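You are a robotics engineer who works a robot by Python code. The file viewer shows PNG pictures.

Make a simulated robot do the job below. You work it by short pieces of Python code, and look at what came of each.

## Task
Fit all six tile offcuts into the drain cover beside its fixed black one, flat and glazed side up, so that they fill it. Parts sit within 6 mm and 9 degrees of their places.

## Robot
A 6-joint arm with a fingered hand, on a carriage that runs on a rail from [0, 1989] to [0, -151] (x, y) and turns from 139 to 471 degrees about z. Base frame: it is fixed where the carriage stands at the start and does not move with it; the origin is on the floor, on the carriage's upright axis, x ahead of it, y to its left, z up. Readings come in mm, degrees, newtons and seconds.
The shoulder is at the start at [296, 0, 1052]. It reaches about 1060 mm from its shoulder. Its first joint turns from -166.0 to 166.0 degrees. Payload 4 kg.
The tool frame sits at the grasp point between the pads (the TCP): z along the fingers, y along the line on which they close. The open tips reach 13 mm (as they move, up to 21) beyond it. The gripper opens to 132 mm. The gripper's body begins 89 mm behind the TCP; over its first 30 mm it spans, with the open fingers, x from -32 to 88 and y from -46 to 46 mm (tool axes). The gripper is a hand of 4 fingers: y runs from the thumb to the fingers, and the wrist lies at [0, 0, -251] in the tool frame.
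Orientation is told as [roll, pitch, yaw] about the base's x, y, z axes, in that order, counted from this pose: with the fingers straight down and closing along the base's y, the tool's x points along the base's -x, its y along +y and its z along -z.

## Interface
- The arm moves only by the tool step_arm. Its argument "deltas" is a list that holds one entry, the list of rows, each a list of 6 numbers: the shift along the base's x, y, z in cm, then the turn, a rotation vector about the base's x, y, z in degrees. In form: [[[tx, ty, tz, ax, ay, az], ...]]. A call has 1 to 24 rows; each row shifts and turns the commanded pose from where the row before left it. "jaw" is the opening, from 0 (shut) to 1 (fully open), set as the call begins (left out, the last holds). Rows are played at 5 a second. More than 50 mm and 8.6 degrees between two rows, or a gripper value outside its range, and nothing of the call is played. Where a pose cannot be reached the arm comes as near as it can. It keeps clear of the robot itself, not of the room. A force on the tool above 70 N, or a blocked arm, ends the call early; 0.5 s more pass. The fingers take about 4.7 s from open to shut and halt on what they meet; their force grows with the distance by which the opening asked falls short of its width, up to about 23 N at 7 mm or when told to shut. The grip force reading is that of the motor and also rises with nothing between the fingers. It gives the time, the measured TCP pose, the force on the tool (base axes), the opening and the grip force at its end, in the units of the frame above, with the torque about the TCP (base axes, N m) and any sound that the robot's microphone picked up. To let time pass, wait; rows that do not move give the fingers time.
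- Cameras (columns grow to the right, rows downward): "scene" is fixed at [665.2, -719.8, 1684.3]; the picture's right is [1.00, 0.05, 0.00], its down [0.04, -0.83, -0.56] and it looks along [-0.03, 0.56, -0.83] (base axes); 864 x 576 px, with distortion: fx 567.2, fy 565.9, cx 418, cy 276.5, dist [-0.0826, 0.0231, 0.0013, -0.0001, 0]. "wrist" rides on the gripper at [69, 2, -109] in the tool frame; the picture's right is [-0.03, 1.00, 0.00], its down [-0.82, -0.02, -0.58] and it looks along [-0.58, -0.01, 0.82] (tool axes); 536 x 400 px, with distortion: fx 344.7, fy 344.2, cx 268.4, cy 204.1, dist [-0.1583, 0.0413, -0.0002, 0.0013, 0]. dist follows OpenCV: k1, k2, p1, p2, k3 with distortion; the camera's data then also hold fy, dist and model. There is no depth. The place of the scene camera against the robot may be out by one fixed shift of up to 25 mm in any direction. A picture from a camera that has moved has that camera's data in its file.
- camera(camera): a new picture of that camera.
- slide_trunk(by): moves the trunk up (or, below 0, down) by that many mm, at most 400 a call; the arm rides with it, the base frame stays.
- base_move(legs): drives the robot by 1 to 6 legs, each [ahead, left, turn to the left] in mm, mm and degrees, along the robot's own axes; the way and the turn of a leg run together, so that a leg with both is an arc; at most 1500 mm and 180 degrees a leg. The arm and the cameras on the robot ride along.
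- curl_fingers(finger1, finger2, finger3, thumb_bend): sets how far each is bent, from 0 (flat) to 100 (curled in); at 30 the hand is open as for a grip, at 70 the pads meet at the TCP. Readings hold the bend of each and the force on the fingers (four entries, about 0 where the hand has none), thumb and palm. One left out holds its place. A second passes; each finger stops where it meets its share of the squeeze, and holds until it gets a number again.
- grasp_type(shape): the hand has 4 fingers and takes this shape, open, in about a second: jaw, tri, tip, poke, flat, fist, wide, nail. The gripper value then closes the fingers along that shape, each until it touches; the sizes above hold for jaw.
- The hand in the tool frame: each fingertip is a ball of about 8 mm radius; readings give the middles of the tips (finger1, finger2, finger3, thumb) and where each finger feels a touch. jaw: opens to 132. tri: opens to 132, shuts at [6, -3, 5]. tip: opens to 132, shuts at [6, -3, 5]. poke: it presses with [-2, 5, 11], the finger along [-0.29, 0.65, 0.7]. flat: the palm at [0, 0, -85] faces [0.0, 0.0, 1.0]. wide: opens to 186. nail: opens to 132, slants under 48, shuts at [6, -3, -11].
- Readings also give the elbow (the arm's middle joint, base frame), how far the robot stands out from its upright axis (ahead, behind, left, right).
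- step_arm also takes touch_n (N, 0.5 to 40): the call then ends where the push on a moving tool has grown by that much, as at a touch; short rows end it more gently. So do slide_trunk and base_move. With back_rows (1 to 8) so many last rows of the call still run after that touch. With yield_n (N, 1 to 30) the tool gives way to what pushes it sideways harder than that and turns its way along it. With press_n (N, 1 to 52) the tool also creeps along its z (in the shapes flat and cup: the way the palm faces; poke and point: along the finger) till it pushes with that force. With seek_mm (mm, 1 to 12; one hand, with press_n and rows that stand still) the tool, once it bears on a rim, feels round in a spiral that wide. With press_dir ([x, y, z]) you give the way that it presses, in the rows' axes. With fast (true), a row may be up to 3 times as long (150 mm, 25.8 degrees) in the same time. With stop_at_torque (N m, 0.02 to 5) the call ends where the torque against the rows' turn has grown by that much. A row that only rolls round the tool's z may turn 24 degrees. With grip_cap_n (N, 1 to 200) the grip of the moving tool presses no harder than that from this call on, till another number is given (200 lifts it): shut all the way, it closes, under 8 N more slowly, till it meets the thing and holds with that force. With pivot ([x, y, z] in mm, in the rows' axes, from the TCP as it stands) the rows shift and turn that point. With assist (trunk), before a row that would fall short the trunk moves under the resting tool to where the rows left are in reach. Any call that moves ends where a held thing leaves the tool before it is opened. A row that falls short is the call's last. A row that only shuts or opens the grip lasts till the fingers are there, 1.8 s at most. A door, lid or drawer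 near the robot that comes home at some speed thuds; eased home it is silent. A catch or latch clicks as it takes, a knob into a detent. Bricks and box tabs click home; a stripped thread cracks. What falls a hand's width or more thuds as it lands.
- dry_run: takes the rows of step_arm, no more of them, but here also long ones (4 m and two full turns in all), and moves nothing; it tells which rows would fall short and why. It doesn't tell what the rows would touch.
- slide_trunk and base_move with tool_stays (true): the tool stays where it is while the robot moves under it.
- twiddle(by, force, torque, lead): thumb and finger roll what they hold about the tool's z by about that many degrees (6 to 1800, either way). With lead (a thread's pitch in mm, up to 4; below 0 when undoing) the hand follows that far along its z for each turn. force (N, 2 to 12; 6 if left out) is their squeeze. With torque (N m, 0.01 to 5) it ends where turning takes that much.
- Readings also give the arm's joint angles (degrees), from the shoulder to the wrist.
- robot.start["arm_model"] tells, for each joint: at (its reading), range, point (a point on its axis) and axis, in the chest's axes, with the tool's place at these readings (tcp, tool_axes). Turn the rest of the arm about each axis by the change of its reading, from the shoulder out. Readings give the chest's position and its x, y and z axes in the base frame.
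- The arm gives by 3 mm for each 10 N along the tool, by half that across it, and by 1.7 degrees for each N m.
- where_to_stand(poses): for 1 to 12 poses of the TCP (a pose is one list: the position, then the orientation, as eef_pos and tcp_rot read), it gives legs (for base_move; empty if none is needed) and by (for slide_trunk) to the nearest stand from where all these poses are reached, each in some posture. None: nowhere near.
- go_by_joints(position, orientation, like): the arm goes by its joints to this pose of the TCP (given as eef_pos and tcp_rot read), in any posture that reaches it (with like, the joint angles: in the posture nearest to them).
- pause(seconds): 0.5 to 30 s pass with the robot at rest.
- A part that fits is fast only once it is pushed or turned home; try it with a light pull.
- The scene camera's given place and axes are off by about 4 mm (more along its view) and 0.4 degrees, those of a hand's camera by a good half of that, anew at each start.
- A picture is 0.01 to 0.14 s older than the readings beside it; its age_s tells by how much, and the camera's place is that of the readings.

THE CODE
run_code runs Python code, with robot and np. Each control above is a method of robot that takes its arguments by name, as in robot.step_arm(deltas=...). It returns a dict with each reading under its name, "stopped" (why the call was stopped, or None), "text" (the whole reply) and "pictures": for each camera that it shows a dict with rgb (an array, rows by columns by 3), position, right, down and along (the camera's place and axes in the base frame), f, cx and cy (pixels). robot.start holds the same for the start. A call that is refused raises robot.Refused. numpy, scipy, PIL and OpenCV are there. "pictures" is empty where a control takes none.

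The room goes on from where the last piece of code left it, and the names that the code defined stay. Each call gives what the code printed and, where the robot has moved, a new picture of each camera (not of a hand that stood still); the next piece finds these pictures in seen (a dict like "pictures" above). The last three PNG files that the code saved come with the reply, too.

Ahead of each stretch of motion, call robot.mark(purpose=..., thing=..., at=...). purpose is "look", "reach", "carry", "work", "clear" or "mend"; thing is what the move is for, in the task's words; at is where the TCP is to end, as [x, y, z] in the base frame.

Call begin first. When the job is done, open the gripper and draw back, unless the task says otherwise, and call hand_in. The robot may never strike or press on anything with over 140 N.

Request:
begin()

```text
The code runs in /workdir/runs/start0.
clock: 0.0
eef_pos: [369.5, -393.8, 1077.8]
tcp_rot: [0.1, 0.0, 0.0]
wrist_force: [-0.6, 0.2, 0.6]
moment: [0.02, -0.03, 0.04]
width: 131.9
finger_force: 0.1
shape: jaw
bend: [30.0, 30.0, 30.0, 30.0]
finger forces: [0.0, 0.0, 0.0, 0.0, 0.0, 0.0]
fingertips: [[17.4, 74.0, 5.1], [-17.9, 74.0, 5.1], [-18.9, -73.4, 5.2], [17.4, -73.8, 4.7]]
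joint angles: [79.4, 1.5, 0.0, 116.9, 0.0, 61.6, -169.4]
elbow: [301.6, -53.0, 1474.9]
trunk travel left (down, up): [-367.0, 261.0]
robot x, y, heading: [0.3, -3.1, 0.1]
stands out: [417.0, 300.0, 2219.0, 477.0]
chest position: [295.3, 1.0, 1051.6]
chest axes: [[1.0, 0.0, 0.0], [0.0, 1.0, 0.0], [0.0, 0.0, 1.0]]
at 0 s; pictures: scene, wrist
```

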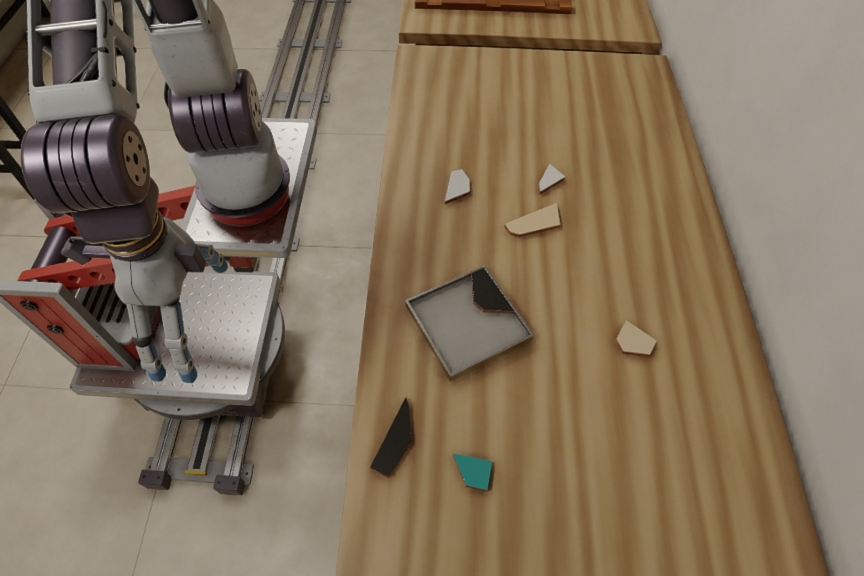

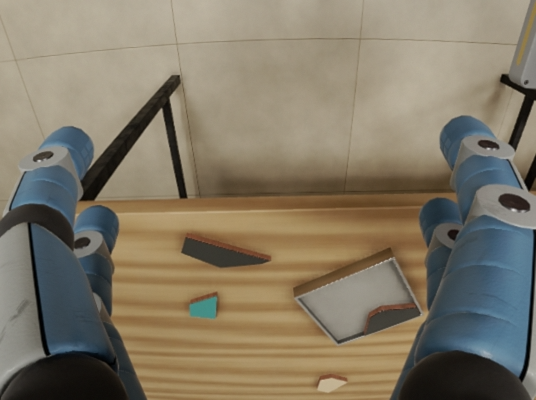

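```python
import cv2, json
from PIL import Image
s=robot.start
for k,v in s.items():
    if k!='pictures': print(k, v)
for n,p in s['pictures'].items():
    print(n,{k:(v if k!='rgb' else v.shape) for k,v in p.items()})
sc=s['pictures']['scene']; wr=s['pictures']['wrist']
im=Image.fromarray(sc['rgb']).crop((350,140,690,510)).resize((340*4,370*4),Image.BICUBIC); im.save('a.png')
Image.fromarray(wr['rgb']).crop((150,200,450,400)).resize((1200,800),Image.BICUBIC).save('b.png')
```

```text
stopped None
text clock: 0.0
eef_pos: [369.5, -393.8, 1077.8]
tcp_rot: [0.1, 0.0, 0.0]
wrist_force: [-0.6, 0.2, 0.6]
moment: [0.02, -0.03, 0.04]
width: 131.9
finger_force: 0.1
shape: jaw
bend: [30.0, 30.0, 30.0, 30.0]
finger forces: [0.0, 0.0, 0.0, 0.0, 0.0, 0.0]
fingertips: [[17.4, 74.0, 5.1], [-17.9, 74.0, 5.1], [-18.9, -73.4, 5.2], [17.4, -73.8, 4.7]]
joint angles: [79.4, 1.5, 0.0, 116.9, 0.0, 61.6, -169.4]
elbow: [301.6, -53.0, 1474.9]
trunk travel left (down, up): [-367.0, 261.0]
robot x, y, heading: [0.3, -3.1, 0.1]
stands out: [417.0, 300.0, 2219.0, 477.0]
chest position: [295.3, 1.0, 1051.6]
chest axes: [[1.0, 0.0, 0.0], [0.0, 1.0, 0.0], [0.0, 0.0, 1.0]]
clock 0.0
eef_pos [369.5, -393.8, 1077.8]
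tcp_rot [0.1, 0.0, 0.0]
wrist_force [-0.6, 0.2, 0.6]
moment [0.02, -0.03, 0.04]
width 131.9
finger_force 0.1
shape jaw
bend [30.0, 30.0, 30.0, 30.0]
finger forces [0.0, 0.0, 0.0, 0.0, 0.0, 0.0]
fingertips [[17.4, 74.0, 5.1], [-17.9, 74.0, 5.1], [-18.9, -73.4, 5.2], [17.4, -73.8, 4.7]]
joint angles [79.4, 1.5, 0.0, 116.9, 0.0, 61.6, -169.4]
elbow [301.6, -53.0, 1474.9]
trunk travel left (down, up) [-367.0, 261.0]
robot x, y, heading [0.3, -3.1, 0.1]
stands out [417.0, 300.0, 2219.0, 477.0]
chest position [295.3, 1.0, 1051.6]
chest axes [[1.0, 0.0, 0.0], [0.0, 1.0, 0.0], [0.0, 0.0, 1.0]]
arm_model {'at': [79.36, 1.54, 0.0, 116.91, 0.0, 61.56, -169.36], 'range': [[-164.0, 164.0], [-84.0, 118.0], [0.0, 0.0], [2.0, 147.0], [-164.0, 164.0], [-115.0, 115.0], [-172.0, 172.0]], 'point': [[0.0, 0.0, -162.5], [0.0, 0.0, 0.0], [0.6, -3.4, 127.2], [9.5, -50.5, 422.8], [32.5, -173.2, 400.7], [74.0, -394.2, 278.9], [74.0, -394.2, 208.9]], 'axis': [[0.0, 0.0, -1.0], [0.9828, 0.1846, 0.0], [0.0, 0.0, 0.0], [0.9828, 0.1846, 0.0], [0.1623, -0.8642, -0.4763], [0.9828, 0.1846, -0.0001], [-0.0001, 0.0001, -1.0]], 'slides': [False, False, False, False, False, False, False], 'tcp': [74.0, -394.2, 27.6], 'tool_axes': [[-1.0, 0.0, 0.0001], [0.0, 1.0, 0.0001], [-0.0001, 0.0001, -1.0]]}
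scene {'position': array([ 665.2, -719.8, 1684.3]), 'right': array([0.9987, 0.0503, 0.    ]), 'down': array([ 0.0417, -0.8271, -0.5606]), 'along': array([-0.0282,  0.5599, -0.8281]), 'f': 567.2, 'cx': 418.0, 'cy': 276.5, 'fy': 565.9, 'dist': array([-0.0826,  0.0231,  0.0013, -0.0001,  0.    ]), 'model': 'radial', 'age_s': 0.123, 'rgb': (576, 864, 3)}
wrist {'position': array([ 299.9, -392. , 1188. ]), 'right': array([0.0264, 0.9997, 0.001 ]), 'down': array([ 0.8158, -0.022 ,  0.5779]), 'along': array([ 0.5777, -0.0145, -0.8161]), 'f': 344.7, 'cx': 268.4, 'cy': 204.1, 'fy': 344.2, 'dist': array([-0.1583,  0.0413, -0.0002,  0.0013,  0.    ]), 'model': 'radial', 'age_s': 0.036, 'rgb': (400, 536, 3)}
at 0 s; pictures: a.png, b.png
```

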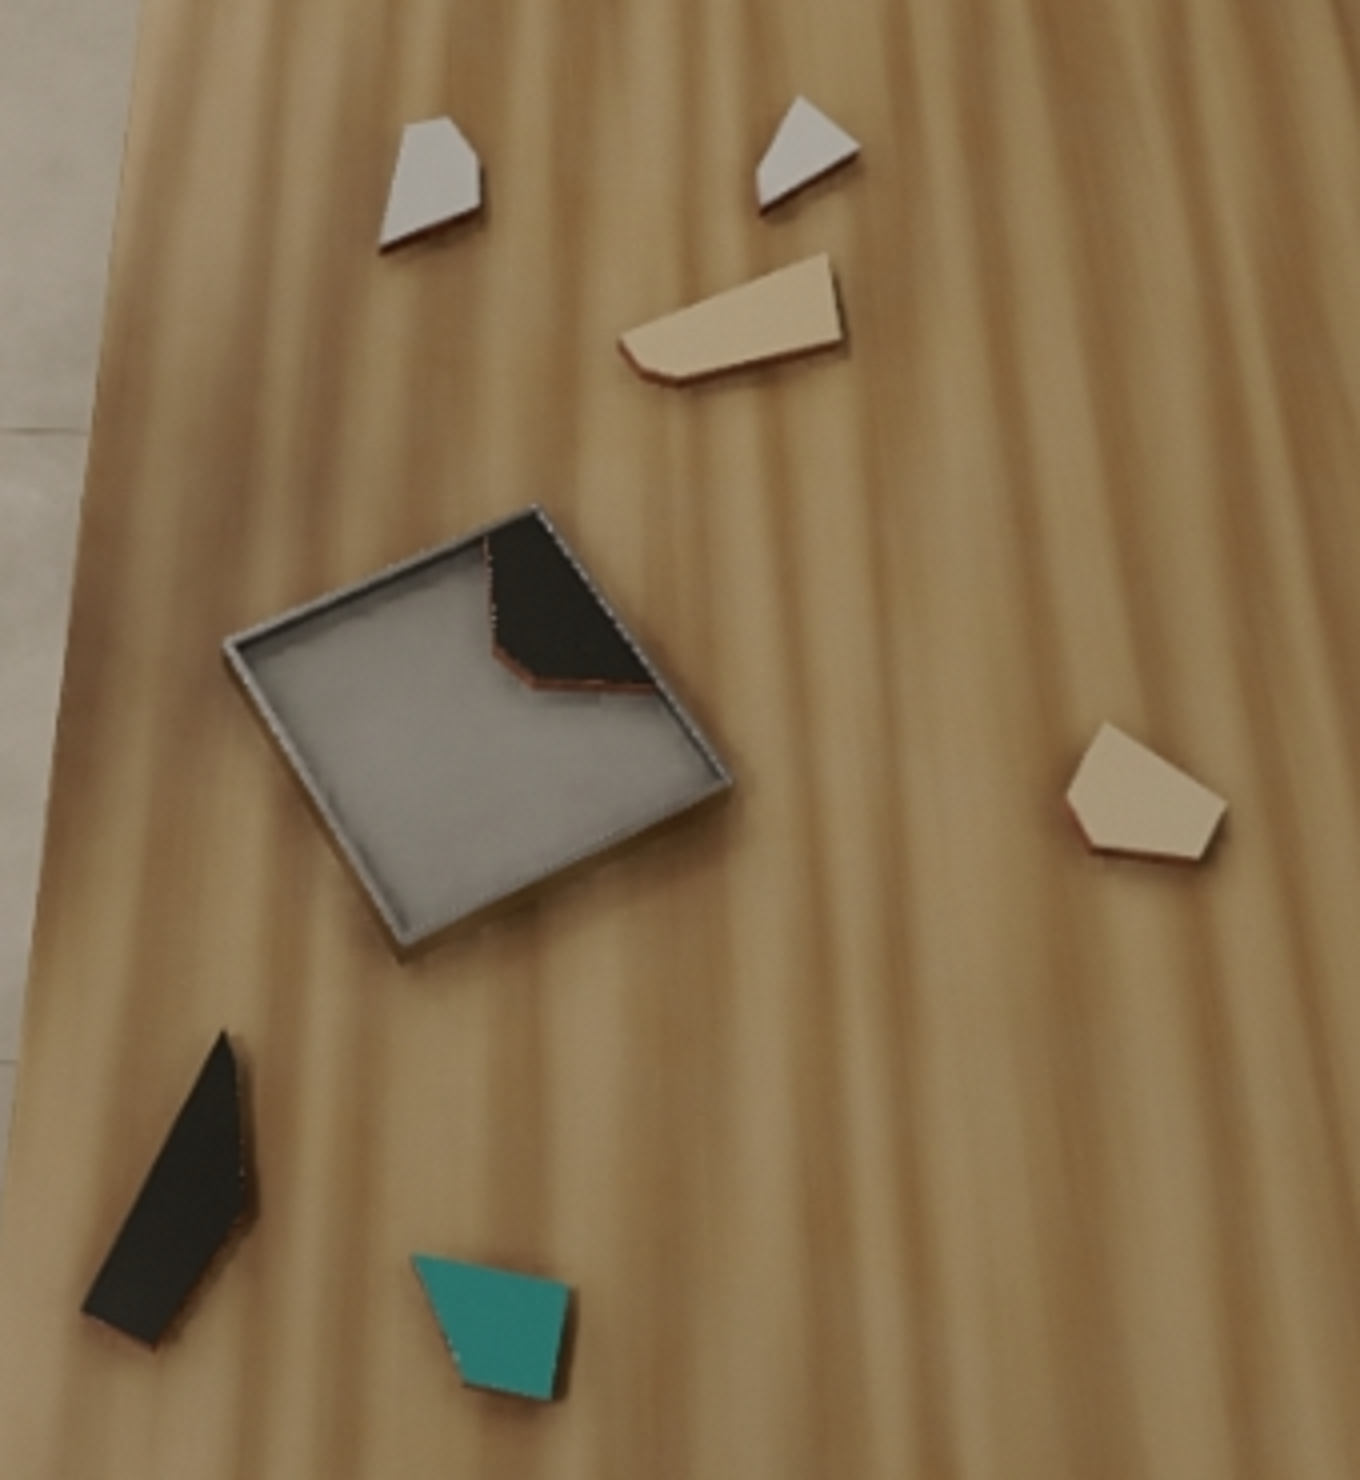

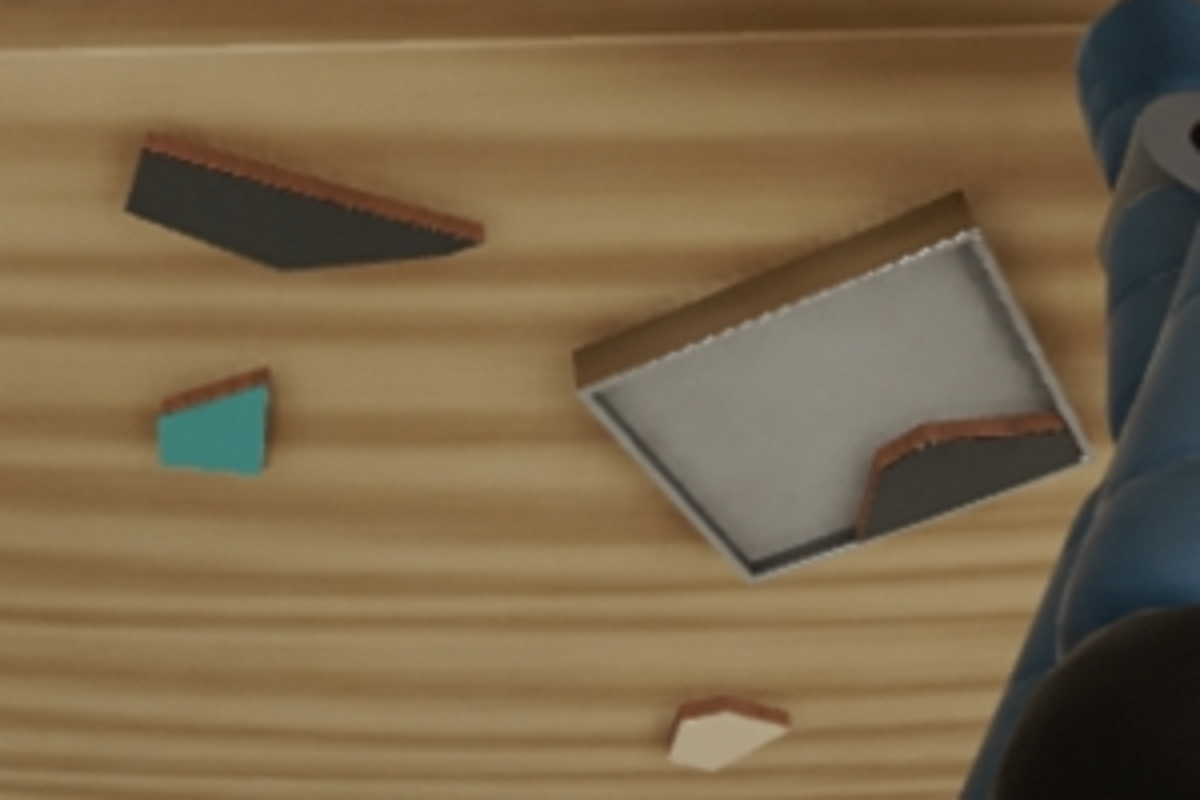

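```python
from scipy.optimize import least_squares
from scipy.spatial.transform import Rotation as Rot
def K(c): return np.array([[c['f'],0,c['cx']],[0,c.get('fy',c['f']),c['cy']],[0,0,1.]])
def Rm(c):
    M=np.array([c['right'],c['down'],c['along']],float)
    u,_,vt=np.linalg.svd(M); return u@vt
def rays(c,uv):
    uv=np.array(uv,float).reshape(-1,1,2)
    n=cv2.undistortPointsIter(uv,K(c),np.array(c['dist'],float),None,None,(3,100,1e-9)).reshape(-1,2)
    d=np.c_[n,np.ones(len(n))]@Rm(c)
    return d/np.linalg.norm(d,axis=1)[:,None]
def onz(c,uv,z):
    d=rays(c,uv); p=np.array(c['position'],float)
    return p+d*((z-p[2])/d[:,2])[:,None]
def proj(c,P):
    P=np.array(P,float).reshape(-1,3)
    q=(P-np.array(c['position']))@Rm(c).T
    x=q[:,0]/q[:,2]; y=q[:,1]/q[:,2]; k1,k2,p1,p2,k3=c['dist']; r2=x*x+y*y
    f=1+k1*r2+k2*r2**2+k3*r2**3
    xd=x*f+2*p1*x*y+p2*(r2+2*x*x); yd=y*f+p1*(r2+2*y*y)+2*p2*x*y
    return np.c_[xd*c['f']+c['cx'],yd*c.get('fy',c['f'])+c['cy']]
def tri(obs):
    A=np.zeros((3,3));b=np.zeros(3);L=[]
    for c,uv in obs:
        d=rays(c,uv)[0];p=np.array(c['position'],float);M=np.eye(3)-np.outer(d,d);A+=M;b+=M@p;L.append((M,p))
    X=np.linalg.solve(A,b)
    return X,[round(float(np.linalg.norm(M@(X-p))),1) for M,p in L]
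def avgpic(name,n=8):
    L=[robot.camera(camera=name)['pictures'][name] for _ in range(n)]
    c=dict(L[-1]); c['rgbf']=np.mean([l['rgb'].astype(np.float32) for l in L],0); c['rgb']=c['rgbf'].round().astype(np.uint8)
    return c
S0=avgpic('scene'); W0=avgpic('wrist')
print(S0['position'],W0['position'])
fa=lambda p:(350+(p[0]+.5)/4-.5,140+(p[1]+.5)/4-.5)
fb=lambda p:(150+(p[0]+.5)/4-.5,200+(p[1]+.5)/4-.5)
pairs={'k_tip':((224,1028),(486,241)),'k2':((82,1309),(145,149)),'k3':((153,1343),(125,209)),'k4':((246,1205),(282,270)),
't1':((412,1254),(268,384)),'t2':((570,1288),(263,474)),'t3':((552,1399),(159,465)),'t4':((465,1381),(159,417)),
'c1':((223,643),(977,230)),'c2':((403,948),(577,392)),'c3':((733,783),(752,582)),'c4':((537,505),(1093,460)),
'b1':((1106,722),(789,727)),'b2':((1227,804),(714,771)),'b3':((1200,858),(668,760)),'b4':((1092,846),(680,720)),'b5':((1067,796),(724,711))}
for k,(a,b) in pairs.items():
    X,e=tri([(S0,fa(a)),(W0,fb(b))]);print(k,X.round(1),e)
```

```text
[ 665.2 -719.8 1684.3] [ 299.9 -392.  1188. ]
k_tip [ 627.5 -391.9  859. ] [5.4, 5.4]
k2 [ 582.9 -500.6  859.8] [3.9, 3.9]
k3 [ 609.2 -511.6  859.7] [4.3, 4.3]
k4 [ 639.2 -461.3  859.9] [5.8, 5.8]
t1 [ 701.3 -474.9  857.3] [4.8, 4.8]
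t2 [ 759.  -484.3  855.6] [4.8, 4.8]
t3 [ 751.5 -524.7  857.1] [5.1, 5.1]
t4 [ 720.8 -519.5  857.2] [4.8, 4.8]
c1 [ 618.2 -228.4  870.8] [7.6, 7.6]
c2 [ 695.4 -360.2  868.6] [6.0, 6.0]
c3 [ 828.8 -281.7  866.9] [7.0, 7.0]
c4 [ 751.6 -150.9  868.9] [8.9, 8.9]
b1 [ 991.5 -241.1  854.7] [9.2, 9.2]
b2 [1036.7 -276.9  855.1] [8.0, 8.0]
b3 [1020.5 -302.6  855.5] [8.0, 8.0]
b4 [ 976.4 -299.3  855.3] [8.4, 8.4]
b5 [ 969.3 -277.2  855.3] [8.9, 8.9]
at 0 s; pictures: none, as the robot has not moved
```

```python
from scipy.ndimage import map_coordinates, gaussian_filter1d
def ortho(c,z,x0,x1,y0,y1,s=3):
    xs=np.arange(x0,x1,1/s); ys=np.arange(y1,y0,-1/s)
    X,Y=np.meshgrid(xs,ys); uv=proj(c,np.c_[X.ravel(),Y.ravel(),np.full(X.size,z)]).astype(np.float32)
    return cv2.remap(c['rgb'],uv[:,0].reshape(X.shape),uv[:,1].reshape(X.shape),cv2.INTER_CUBIC)
crops={'w1':(435,160),'w2':(528,155),'bl':(498,188),'bs':(612,315),'k':(352,393),'t':(448,447),'f':(460,260)}
tiles=[]
for k,(x,y) in crops.items():
    w={'bl':72,'k':90,'f':64}.get(k,50)
    tiles.append(cv2.resize(S0['rgb'][y:y+w,x:x+w],(450,450),interpolation=cv2.INTER_CUBIC))
tiles.append(tiles[0]*0)
Image.fromarray(np.vstack([np.hstack(tiles[:4]),np.hstack(tiles[4:])])).save('a.png')
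Image.fromarray(ortho(S0,857,560,1060,-540,80,2)).save('b.png')
```

```text
at 0 s; pictures: a.png, b.png
```

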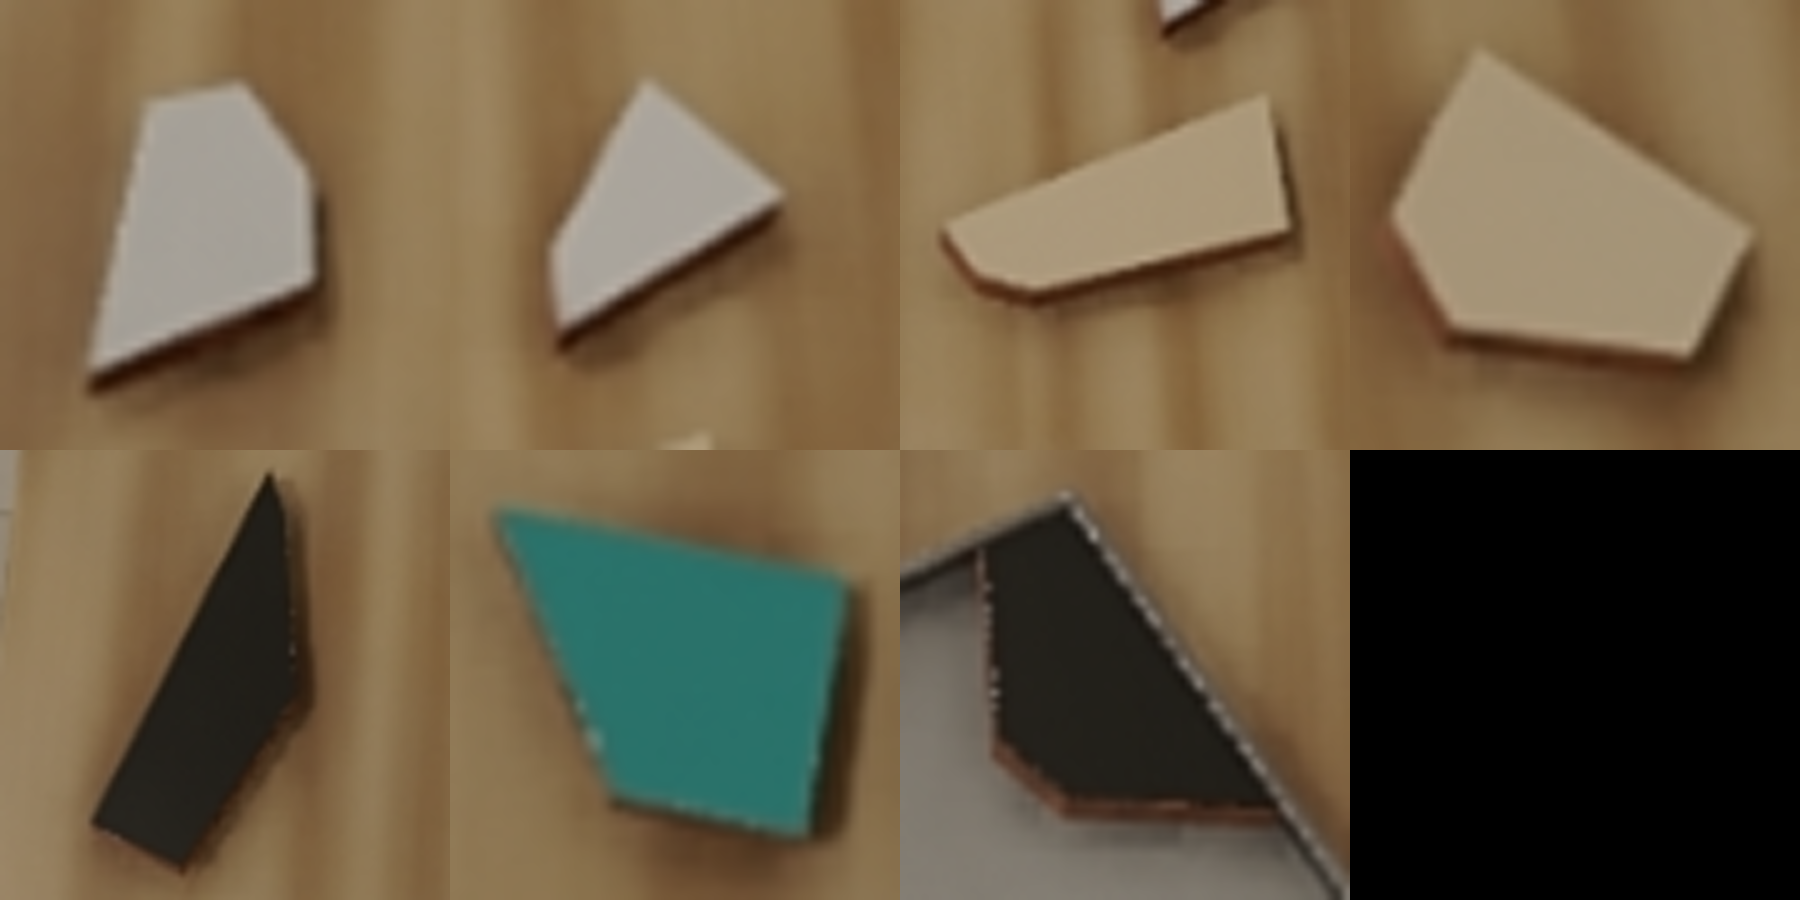

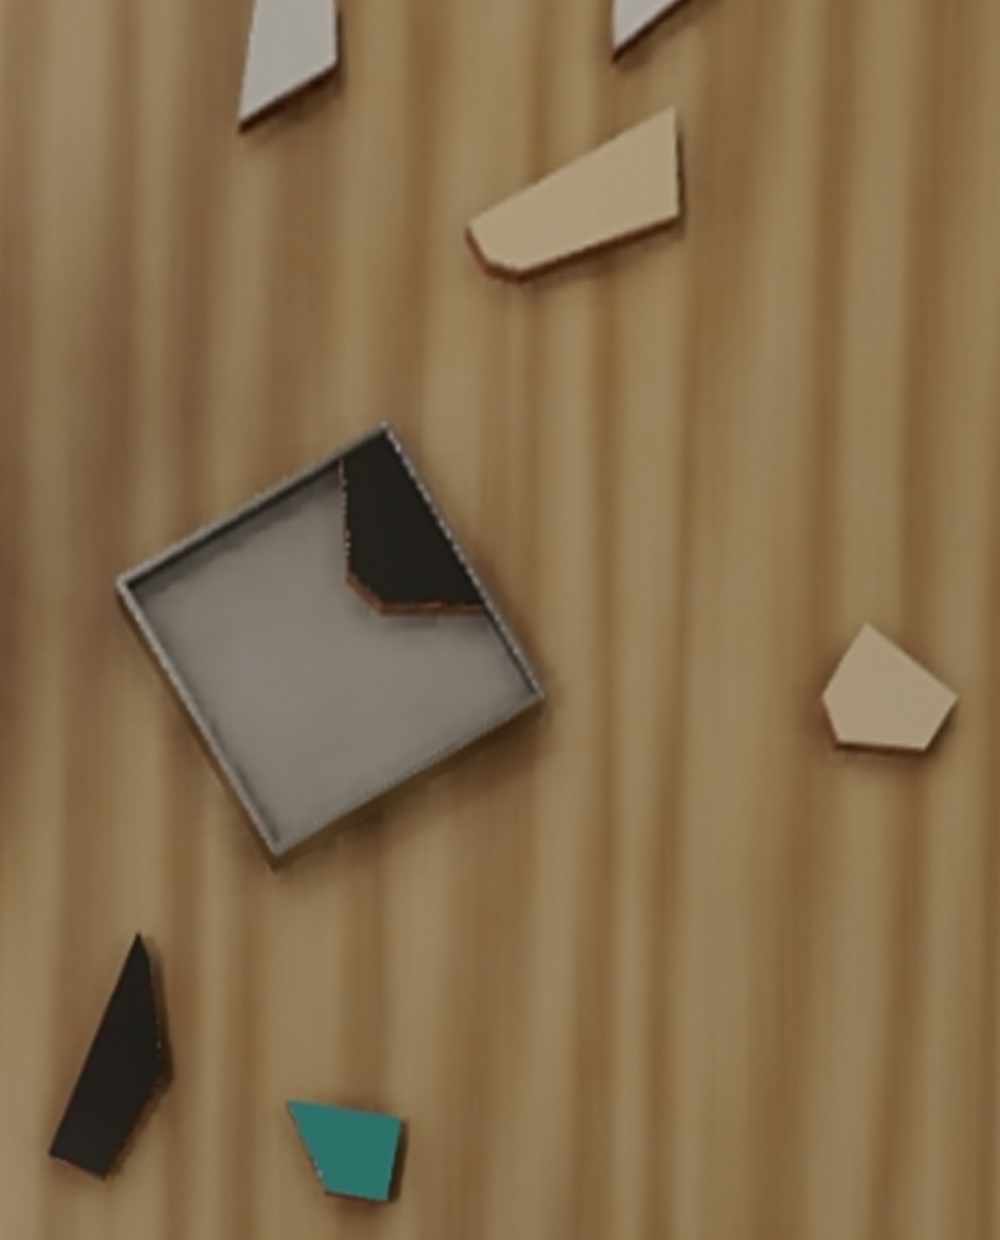

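```python
def cr(k,pts):
    x,y=crops[k]; w={'bl':72,'k':90,'f':64}.get(k,50); i=list(crops).index(k); ox=450*(i%4); oy=450*(i//4)
    return np.array([(x+(p[0]-ox+.5)*w/450-.5,y+(p[1]-oy+.5)*w/450-.5) for p in pts])
UV={'w1':cr('w1',[(87,378),(317,277),(309,170),(243,80),(147,101)]),
'w2':cr('w2',[(559,333),(786,195),(648,76),(549,249)]),
'bl':cr('bl',[(943,225),(982,278),(1032,291),(1290,228),(1267,93)]),
'bs':cr('bs',[(1391,213),(1452,325),(1691,357),(1755,232),(1479,46)]),
'k':cr('k',[(92,822),(181,866),(298,690),(283,508),(270,469)]),
't':cr('t',[(494,508),(615,792),(807,838),(849,582)]),
'f':cr('f',[(984,545),(1000,737),(1066,795),(1280,803),(1068,503)])}
def adj(c,dp,dr):
    d=dict(c); R=Rot.from_rotvec(np.radians(dr)).as_matrix()
    d['position']=np.array(c['position'])+dp
    for k in('right','down','along'): d[k]=R@np.array(c[k])
    return d
names=list(pairs)
def res(p):
    S=adj(S0,p[:3],p[3:6]);W=adj(W0,p[6:9],p[9:12]);r=[]
    for k in names:
        z=p[13] if k[0]=='c' else p[12]
        r+=list((onz(S,fa(pairs[k][0]),z)-onz(W,fb(pairs[k][1]),z))[0,:2]/1.0)
    return np.r_[r,p[:3]/13,p[3:6]/.3,p[6:9]/2,p[9:12]/.2]
o=least_squares(res,np.r_[np.zeros(12),857,869]);print(o.x.round(2),o.fun.round(1))
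print(np.sqrt(np.diag(np.linalg.inv(o.jac.T@o.jac))).round(2))
Sa=adj(S0,o.x[:3],o.x[3:6]); zt,zr=o.x[12:]
def desc(P):
    e=np.roll(P,-1,0)-P; L=np.linalg.norm(e,axis=1); a=np.degrees(np.arctan2(e[:,1],e[:,0])); ang=180-(a-np.roll(a,1))%360
    A=.5*np.sum(P[:,0]*np.roll(P[:,1],-1)-P[:,1]*np.roll(P[:,0],-1))
    return f"L {L.round(1)} dir {a.round(1)} ang {ang.round(1)} A {A:.0f}"
PW={}
for k in UV:
    PW[k]=onz(Sa,UV[k],zr if k=='f' else zt)[:,:2];print(k,PW[k].round(1).tolist(),'\n  ',desc(PW[k]))
C=onz(Sa,[fa(pairs[k][0]) for k in('c1','c2','c3','c4')],zr)[:,:2];print(C,desc(C))
```

```text
[ 3.3200e+00 -1.8300e+00 -1.3850e+01 -3.2000e-01  1.1000e-01 -1.5000e-01
 -8.0000e-02  4.0000e-02  3.3000e-01  1.7000e-01 -5.0000e-02  6.0000e-02
  8.5165e+02  8.6280e+02] [ 0.5 -0.7  0.1  0.  -0.2  0.8  0.1  2.2 -0.  -0.8  0.6 -1.8 -0.6  0.5
 -0.3 -0.  -0.3  0.1  0.4 -1.1  0.1 -1.7 -0.8  0.5  1.8  1.4 -1.2 -1.
 -1.3 -0.2  0.2  0.5  1.   1.4  0.3 -0.1 -1.1 -1.1  0.4 -0.5 -0.   0.
  0.2  0.8 -0.3  0.3]
[7.59 7.28 9.64 0.25 0.24 0.19 1.98 1.98 1.99 0.14 0.1  0.17 7.12 6.89]
w1 [[682.4, 0.2], [731.3, 31.5], [729.7, 63.1], [715.2, 89.9], [693.9, 82.4]] 
   L [58.1 31.6 30.5 22.5 83. ] dir [  32.6   92.9  118.5 -160.5  -98. ] ang [ 49.4 119.7 154.4  99.  117.5] A 2718
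w2 [[867.2, 35.3], [920.9, 79.3], [893.4, 114.7], [866.9, 60.1]] 
   L [69.4 44.8 60.7 24.8] dir [  39.4  127.9 -115.8  -89.3] ang [ 51.3  91.5  63.7 153.5] A 1890
bl [[795.4, -48.6], [806.1, -68.2], [820.6, -72.3], [899.1, -44.5], [897.2, 8.8]] 
   L [ 22.3  15.1  83.3  53.3 116.8] dir [ -61.3  -16.    19.5   92.1 -150.6] ang [ 90.7 134.7 144.5 107.4  62.7] A 4171
bs [[969.7, -280.8], [977.6, -303.1], [1020.2, -307.8], [1036.6, -282.0], [991.3, -245.1]] 
   L [23.7 42.9 30.5 58.4 41.8] dir [ -70.5   -6.3   57.7  140.7 -121.2] ang [129.4 115.8 116.   96.9  81.9] A 2538
k [[587.7, -505.3], [614.1, -516.4], [644.5, -463.9], [636.9, -408.0], [632.2, -395.7]] 
   L [ 28.6  60.7  56.4  13.2 118.3] dir [ -22.9   60.    97.7  110.8 -112.1] ang [ 90.9  97.1 142.3 167.   42.8] A 3133
t [[705.0, -479.5], [724.7, -523.5], [754.6, -529.4], [761.8, -489.0]] 
   L [48.3 30.5 41.  57.6] dir [-66.  -11.   79.8 170.5] ang [ 56.4 125.   89.2  89.3] A 1783
f [[732.6, -170.6], [736.2, -225.6], [751.6, -240.9], [801.9, -240.8], [753.4, -157.1]] 
   L [55.1 21.7 50.3 96.8 24.8] dir [-8.630e+01 -4.480e+01  1.000e-01  1.201e+02 -1.469e+02] ang [119.4 138.5 135.1  60.   87. ] A 3364
[[ 622.22968216 -230.86801921]
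 [ 699.44265745 -364.76131096]
 [ 830.81278677 -287.33404842]
 [ 754.17401262 -154.43800966]] L [154.6 152.5 153.4 152.5] dir [ -60.    30.5  120.  -149.9] ang [90.1 89.5 90.5 89.9] A 23480
at 0 s; pictures: none, as the robot has not moved
```

```python
def R2(a): a=np.radians(a); return np.array([[np.cos(a),-np.sin(a)],[np.sin(a),np.cos(a)]])
def cen(P):
    Q=np.roll(P,-1,0); c=P[:,0]*Q[:,1]-Q[:,0]*P[:,1]; return ((P+Q)*c[:,None]).sum(0)/(3*c.sum())
def nrm(P,i):
    e=P[(i+1)%len(P)]-P[i]; e=e/np.linalg.norm(e); return np.array([e[1],-e[0]])
def offs(P,d):
    out=[]
    for i in range(len(P)):
        n0,n1=nrm(P,i-1),nrm(P,i); out.append(np.linalg.solve([n0,n1],[n0@P[i]+d,n1@P[i]+d]))
    return np.array(out)
# C edges: 0 left,1 bottom,2 right,3 top
ADJ=[('bl',3,'f',0),('bl',2,'w1',4),('bl',1,'k',3),('k',2,'w1',0),('k',1,'bs',3),('bs',2,'w1',1),('bs',1,'t',2),('bs',0,'w2',3),('w2',2,'t',3),('t',0,'f',2),('t',1,'w1',2),('w1',3,'f',1)]
WALL=[('bl',4,3),('bl',0,0),('k',4,0),('k',0,1),('bs',4,1),('w2',0,1),('w2',1,2)]
TH0={'bl':0,'k':52,'bs':151,'w2':-9,'t':-114,'w1':-62}
def layout(PW,Cin):
    ks=list(TH0)
    def pl(p):
        T={'f':PW['f']}
        for i,k in enumerate(ks): T[k]=(PW[k]-cen(PW[k]))@R2(p[3*i+2]).T+p[3*i:3*i+2]
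        return T
    def r(p):
        T=pl(p);o=[]
        for a,i,b,j in ADJ:
            n=nrm(T[a],i)
            for q in (j,(j+1)%len(T[b])): o.append(n@(T[b][q]-T[a][i])-p[-2])
        for a,i,w in WALL:
            n=nrm(Cin,w)
            for q in (i,(i+1)%len(T[a])): o.append(n@(Cin[w]-T[a][q])-p[-1])
        return np.array(o)
    p0=np.r_[np.concatenate([np.r_[cen(Cin),TH0[k]] for k in ks]),2,2]
    o=least_squares(r,p0); print('gaps',o.x[-2:].round(2),'rms',o.fun.std().round(2))
    return pl(o.x),{k:o.x[3*i:3*i+3] for i,k in enumerate(ks)}
Cin=offs(C,-3.2)
TG,TP=layout(PW,Cin);print(TP)
def draw(polys,x0=610,x1=845,y0=-375,y1=-140,s=4,bg=None):
    im=np.full((int((y1-y0)*s),int((x1-x0)*s),3),255,np.uint8) if bg is None else bg.copy()
    for k,P in polys.items():
        q=np.c_[(P[:,0]-x0)*s,(y1-P[:,1])*s]
        cv2.polylines(im,[(q*16).astype(np.int32)],True,(255,0,0),1,cv2.LINE_AA,4)
        cv2.putText(im,k,tuple(q.mean(0).astype(int).tolist()),0,.6,(0,0,255),1)
    return im
Image.fromarray(draw({**TG,'':Cin,' ':C})).save('a.png')
for top,bot,z in [((145,149),(149,131),zt),((486,241),(484,225),zt),((268,384),(268,367),zt),((977,230),(961,190),zr),((577,392),(573,353),zr),((921,443),(921,424),zr)]:
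    P=onz(W0,fb(top),z)[0]
    hs=np.arange(0,30,.1); d=[np.linalg.norm(proj(W0,P-[0,0,h])[0]-fb(bot)) for h in hs]; print(hs[np.argmin(d)],min(d))
Image.fromarray(W0['rgb']).crop((170,220,430,360)).resize((260*6,140*6),Image.BICUBIC).save('b.png')
Image.fromarray(S0['rgb']).crop((90,220,250,400)).resize((160*5,180*5),Image.BICUBIC).save('c.png')
```

```text
gaps [3.63 0.47] rms 0.68
{'bl': array([ 686.57148394, -219.96118971,    0.80509032]), 'k': array([ 688.90602465, -308.55232977,   52.03407121]), 'bs': array([ 737.60046618, -306.12289295,  152.15120111]), 'w2': array([ 796.08647415, -285.52246037,   -7.59612757]), 't': array([ 766.61319636, -264.29900304, -113.35380574]), 'w1': array([ 708.22568662, -256.84422523,  -61.87331772])}
8.9 0.287878522118228
7.800000000000001 0.45804628066197983
8.1 0.6071056657973531
19.8 0.055574030535179085
18.7 0.28338944484918943
8.5 1.358731031738619
at 0 s; pictures: a.png, b.png, c.png
```

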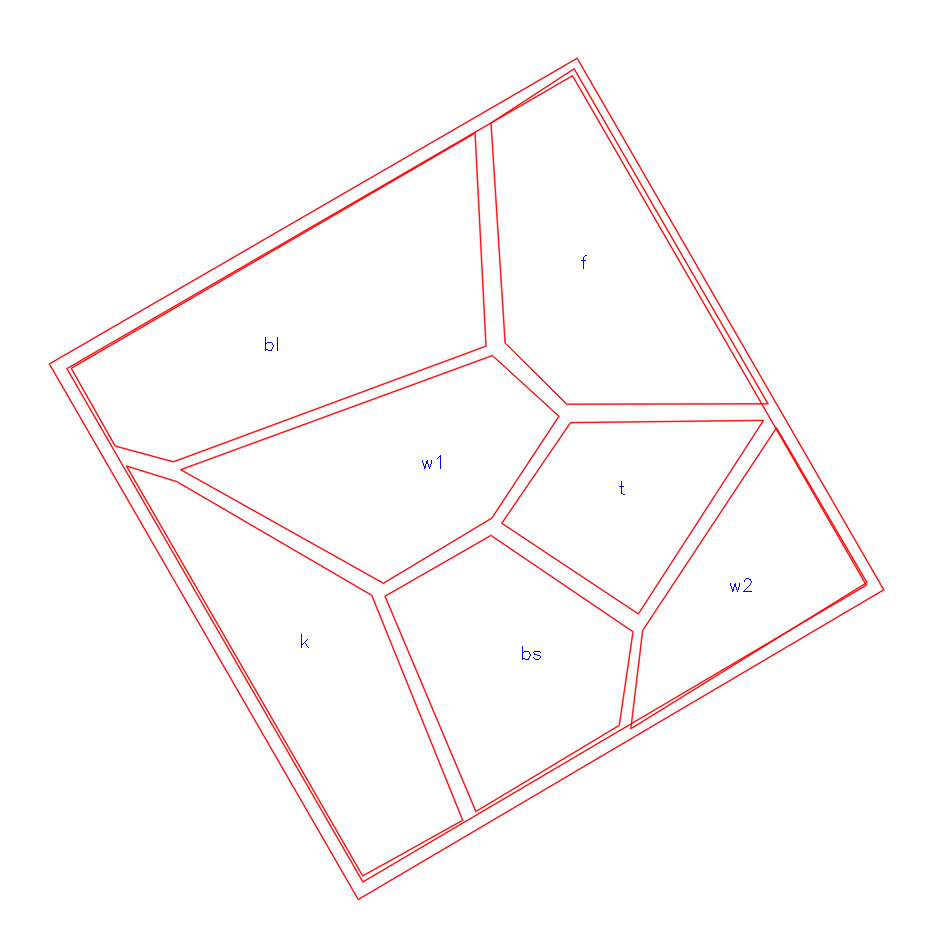

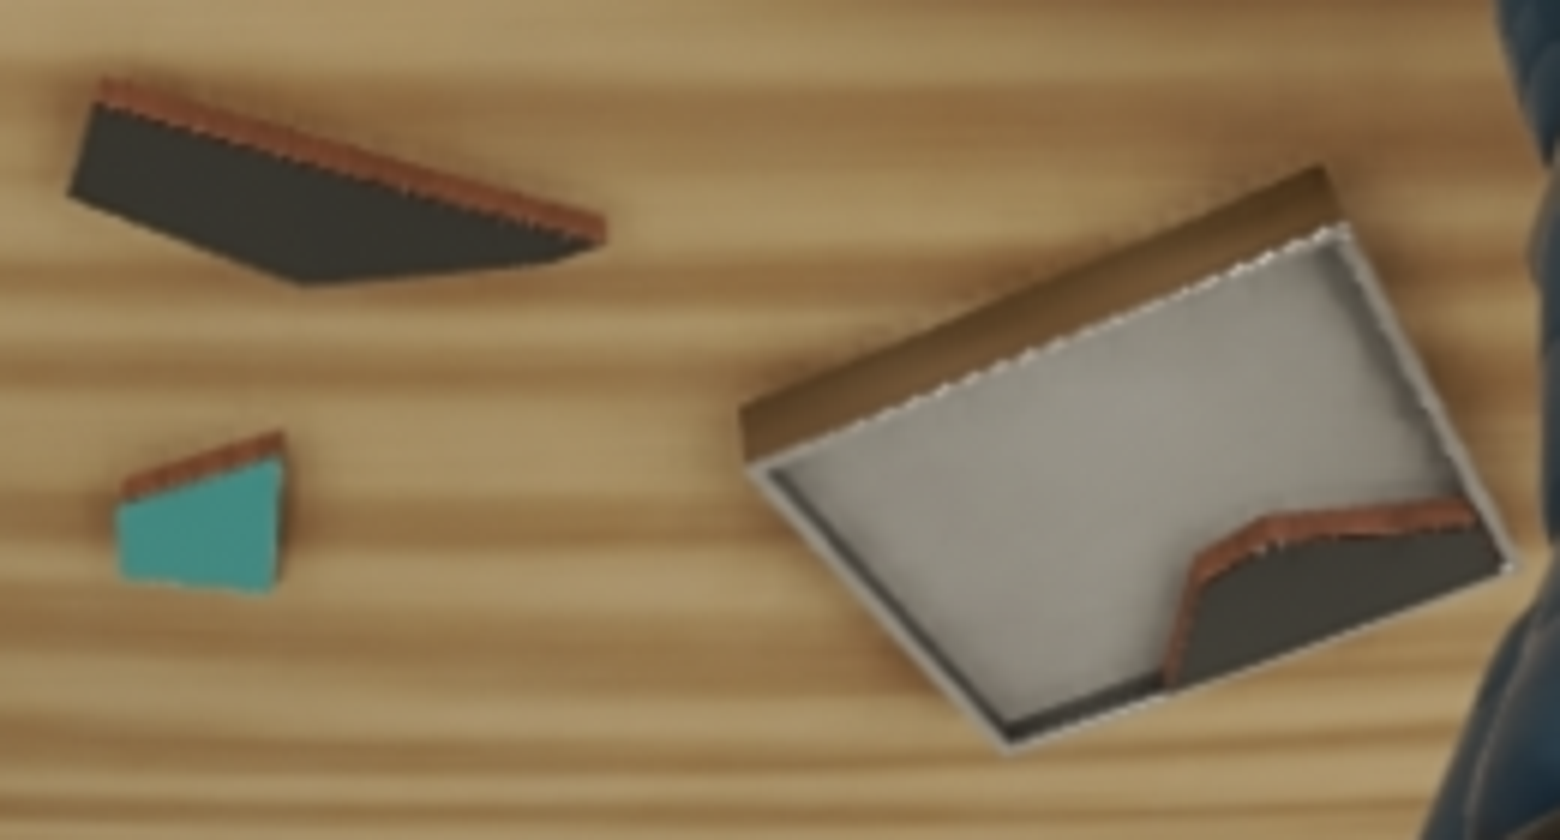

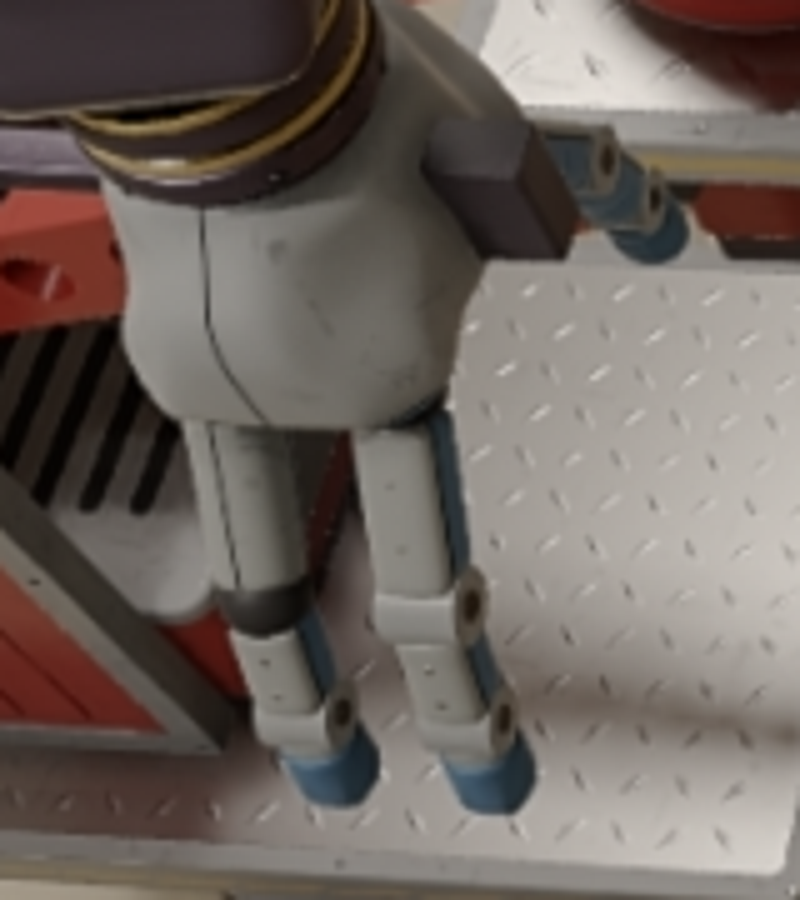

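```python
GE={'k':(4,1),'bl':(4,2),'bs':(4,2),'w2':(0,2),'t':(3,1),'w1':(4,1)}
def grasp(P,k,shift=0):
    i,j=GE[k]; ni,nj=nrm(P,i),nrm(P,j); d=ni-nj; d/=np.linalg.norm(d); c=cen(P)+shift*np.array([-d[1],d[0]])
    a=c+d*(ni@(P[i]-c))/(ni@d); b=c+d*(nj@(P[j]-c))/(nj@d)
    m=(a+8*ni+b+8*nj)/2
    marg=[np.linalg.norm(a-P[i]),np.linalg.norm(a-P[(i+1)%len(P)]),np.linalg.norm(b-P[j]),np.linalg.norm(b-P[(j+1)%len(P)])]
    return m,np.degrees(np.arctan2(d[1],d[0]))-90,np.linalg.norm(a-b),np.round(marg,1)
for k in GE: print(k,grasp(PW[k],k),TP[k][2])
LOG=[]; last=robot.start
def show(r):
    global last; last=r; LOG.append({k:v for k,v in r.items() if k!='pictures'})
    print({k:r.get(k) for k in('stopped','clock','eef_pos','tcp_rot','wrist_force','width','finger_force','finger forces','fingertips','joint angles')})
    return r
def rotm(rpy): return Rot.from_euler('xyz',rpy,degrees=True)
def path(pts,yaws,vmax=42,wmax=8.2,blend=25,ramp=2):
    # pts: waypoints incl. start; yaws: yaw at each; rounded corners, eased ends
    Q=np.c_[np.array(pts,float),np.array(yaws,float)]
    D=[Q[0]]
    for i in range(1,len(Q)-1):
        l0=np.linalg.norm((Q[i]-Q[i-1])[:3]); l1=np.linalg.norm((Q[i+1]-Q[i])[:3])
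        a=Q[i]+(Q[i-1]-Q[i])*min(.5,blend/max(l0,1e-6)); b=Q[i]+(Q[i+1]-Q[i])*min(.5,blend/max(l1,1e-6))
        for t in np.linspace(0,1,12): D.append((1-t)**2*a+2*t*(1-t)*Q[i]+t*t*b)
    D.append(Q[-1]); D=np.array(D); d=np.diff(D,axis=0)
    cost=np.maximum(np.linalg.norm(d[:,:3],axis=1)/vmax,abs(d[:,3])/wmax)+1e-9; S=np.r_[0,np.cumsum(cost)]
    n=1
    while True:
        w=np.array([min(1,(i+1)/(ramp+1),(n-i)/(ramp+1)) for i in range(n)])
        if w.sum()>=S[-1]: break
        n+=1
    s=np.r_[0,np.cumsum(w)]/w.sum()*S[-1]
    X=np.array([np.interp(s,S,D[:,j]) for j in range(4)]).T; dX=np.diff(X,axis=0)
    return [[*(r[:3]/10).tolist(),0.,0.,float(r[3])] for r in dX]
m,psi,w,_=grasp(PW['k'],'k'); psi-=180
rows=path([last['eef_pos'],[m[0],m[1],960]],[0,psi])
print(len(rows),robot.dry_run(deltas=[rows])['text'])
```

```text
k (array([ 622.39077467, -466.81906012]), np.float64(63.94515613910718), np.float64(35.45241314501665), array([67.8, 50.5, 48.9, 11.8])) 52.034071208341
bl (array([854.27643865, -38.79380464]), np.float64(24.461540344292487), np.float64(41.01993713254232), array([58.3, 58.6, 45.4, 37.9])) 0.8050903204658321
bs (array([1002.2245507, -282.5596324]), np.float64(58.264185773543716), np.float64(57.46530329940481), array([26.1, 15.7, 12.1, 18.4])) 152.15120110849975
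w2 (array([890.10744993,  73.52910257]), np.float64(-128.2407760986551), np.float64(31.506039081936677), array([47. , 22.4, 33.4, 27.3])) -7.596127567145257
t (array([ 735.8272419 , -505.12859913]), np.float64(-10.258688197849452), np.float64(40.4186946386227), array([22.6, 35. ,  7.8, 22.7])) -113.35380574403506
w1 (array([709.86721145,  47.96580131]), np.float64(87.43296382271089), np.float64(41.487748560499924), array([34.6, 48.4, 14.8, 16.9])) -61.87331771814285
17 every row is in reach
fingertips at the last pose, as now bent (base frame): [[697.0, -484.0, 956.0], [681.0, -516.0, 956.0], [549.0, -451.0, 956.0], [564.0, -419.0, 956.0]]
at 0 s; pictures: scene, wrist
```

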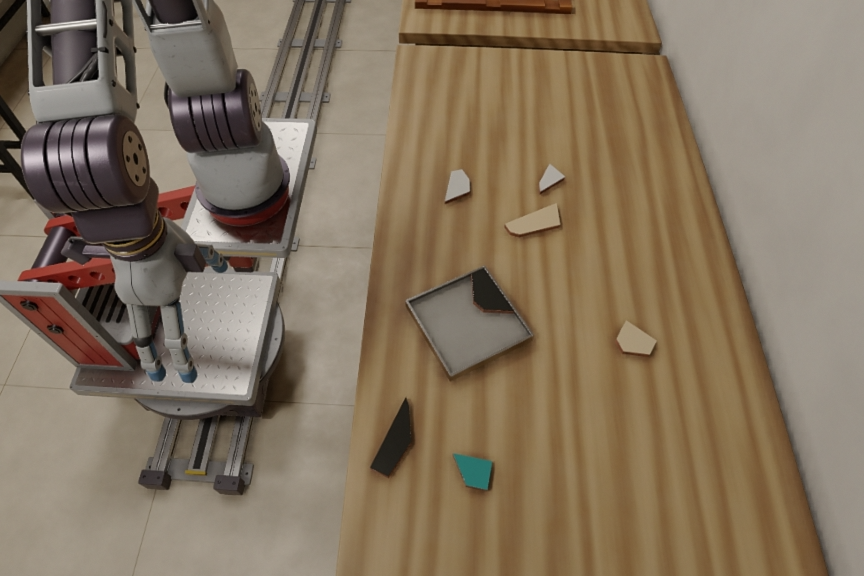

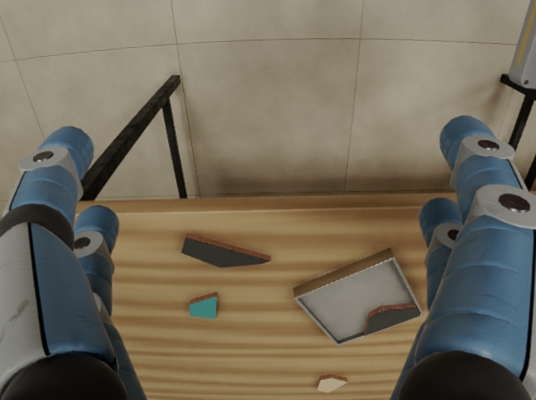

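```python
robot.mark(purpose='reach',thing='black tile offcut',at=[float(m[0]),float(m[1]),864.])
show(robot.grasp_type(shape='tip'))
rows=path([last['eef_pos'],[m[0]-2,m[1]-6,925]],[0,psi])
show(robot.step_arm(deltas=[rows],jaw=52/132))
print(last['text'])
```

```text
{'stopped': None, 'clock': 0.9, 'eef_pos': [369.4, -393.8, 1077.8], 'tcp_rot': [0.1, 0.0, 0.0], 'wrist_force': [1.2, 0.1, 0.9], 'width': 131.9, 'finger_force': 0.0, 'finger forces': [0.1, 0.0, 0.0, 0.1, 0.0, 0.0], 'fingertips': [[17.4, 74.0, 5.1], [-17.9, 74.0, 5.1], [-18.9, -73.4, 5.2], [17.4, -73.8, 4.7]], 'joint angles': [79.4, 1.5, 0.0, 116.9, 0.0, 61.6, -169.4]}
{'stopped': None, 'clock': 4.7, 'eef_pos': [619.4, -472.5, 923.7], 'tcp_rot': [0.0, 0.3, -116.3], 'wrist_force': [-0.1, -0.3, 0.1], 'width': 51.4, 'finger_force': 0.1, 'finger forces': [0.0, 0.0, 0.1, 0.1, 0.1, 0.0], 'fingertips': [[18.6, 34.5, 6.4], [-18.1, 33.6, 5.1], [-18.3, -33.8, 4.9], [18.6, -34.3, 4.9]], 'joint angles': [55.7, 32.5, 0.0, 97.8, 0.3, 49.9, -29.8]}
clock: 4.7
eef_pos: [619.4, -472.5, 923.7]
tcp_rot: [0.0, 0.3, -116.3]
wrist_force: [-0.1, -0.3, 0.1]
moment: [0.03, 0.03, 0.0]
width: 51.4
finger_force: 0.1
shape: tip
bend: [54.0, 54.0, 54.0, 55.0]
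finger forces: [0.0, 0.0, 0.1, 0.1, 0.1, 0.0]
fingertips: [[18.6, 34.5, 6.4], [-18.1, 33.6, 5.1], [-18.3, -33.8, 4.9], [18.6, -34.3, 4.9]]
joint angles: [55.7, 32.5, 0.0, 97.8, 0.3, 49.9, -29.8]
elbow: [445.1, -215.6, 1388.1]
joints allow a turn about the tool's z of: [200.0, -140.0]
trunk travel left (down, up): [-367.0, 261.0]
robot x, y, heading: [0.3, -3.1, 0.1]
stands out: [692.0, 300.0, 2219.0, 538.0]
chest position: [295.3, 1.0, 1051.6]
chest axes: [[1.0, 0.0, 0.0], [0.0, 1.0, 0.0], [0.0, 0.0, 1.0]]
at 5 s; pictures: scene, wrist
```

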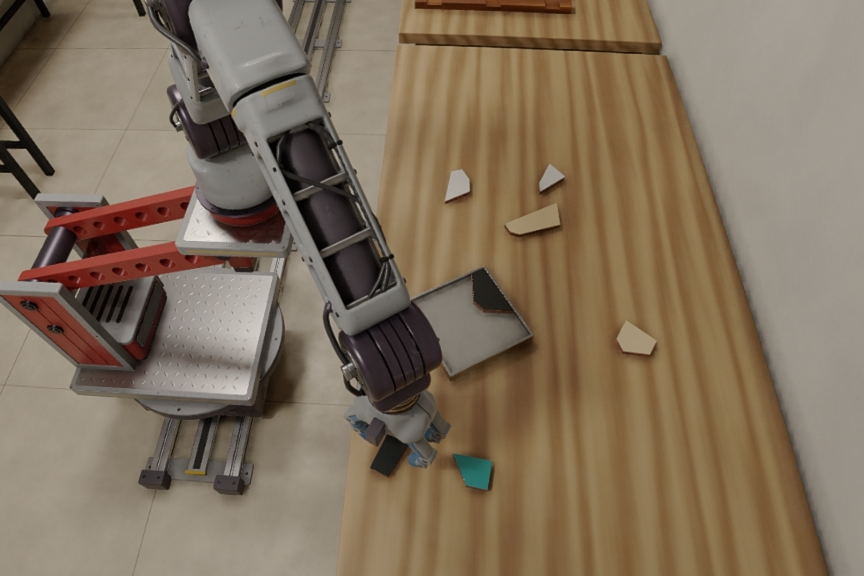

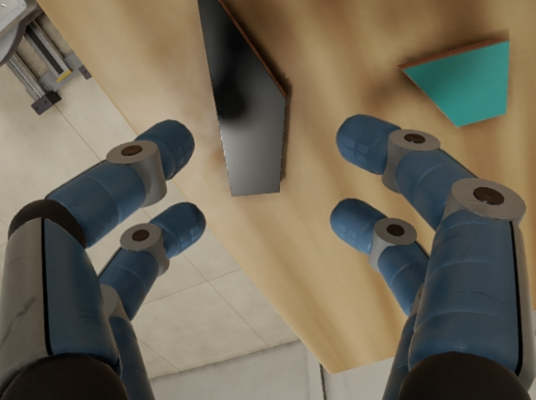

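```python
def Rtool(r): return rotm(r['tcp_rot']).as_matrix()@np.diag([-1,1,-1.])
W1=avgpic('wrist'); W1['r']=LOG[-1]; W0['r']=robot.start
for W in (W0,W1):
    R=Rtool(W['r']); print(R.T@(W['position']-W['r']['eef_pos']),(Rm(W)@R).round(4))
def overlay(c,polys3,s=3,box=None,name='a.png'):
    x0,y0,x1,y1=box or (0,0,c['rgb'].shape[1],c['rgb'].shape[0])
    im=cv2.resize(c['rgb'][y0:y1,x0:x1],None,fx=s,fy=s,interpolation=cv2.INTER_CUBIC)
    for P in polys3:
        D=np.concatenate([np.linspace(P[i],P[(i+1)%len(P)],12) for i in range(len(P))])
        ok=((D-c['position'])@c['along'])>30
        if not ok.all(): continue
        q=(proj(c,D)-[x0,y0]+.5)*s-.5
        cv2.polylines(im,[(np.clip(q,-1e4,1e4)*16).astype(np.int32)],True,(255,0,0),1,cv2.LINE_AA,4)
    Image.fromarray(im).save(name); return im
def z3(P,z): return np.c_[P,np.full(len(P),z)]
overlay(W1,[z3(PW['k'],zt),z3(PW['t'],zt)]);
```

```text
[  69.6           1.99233244 -110.19669056] [[-2.640e-02  9.997e-01  8.000e-04]
 [-8.158e-01 -2.110e-02 -5.779e-01]
 [-5.777e-01 -1.590e-02  8.161e-01]]
[  67.50525345    2.50102399 -108.34803014] [[-2.090e-02  9.998e-01 -1.000e-04]
 [-8.173e-01 -1.720e-02 -5.760e-01]
 [-5.759e-01 -1.190e-02  8.174e-01]]
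at 5 s; pictures: a.png
```

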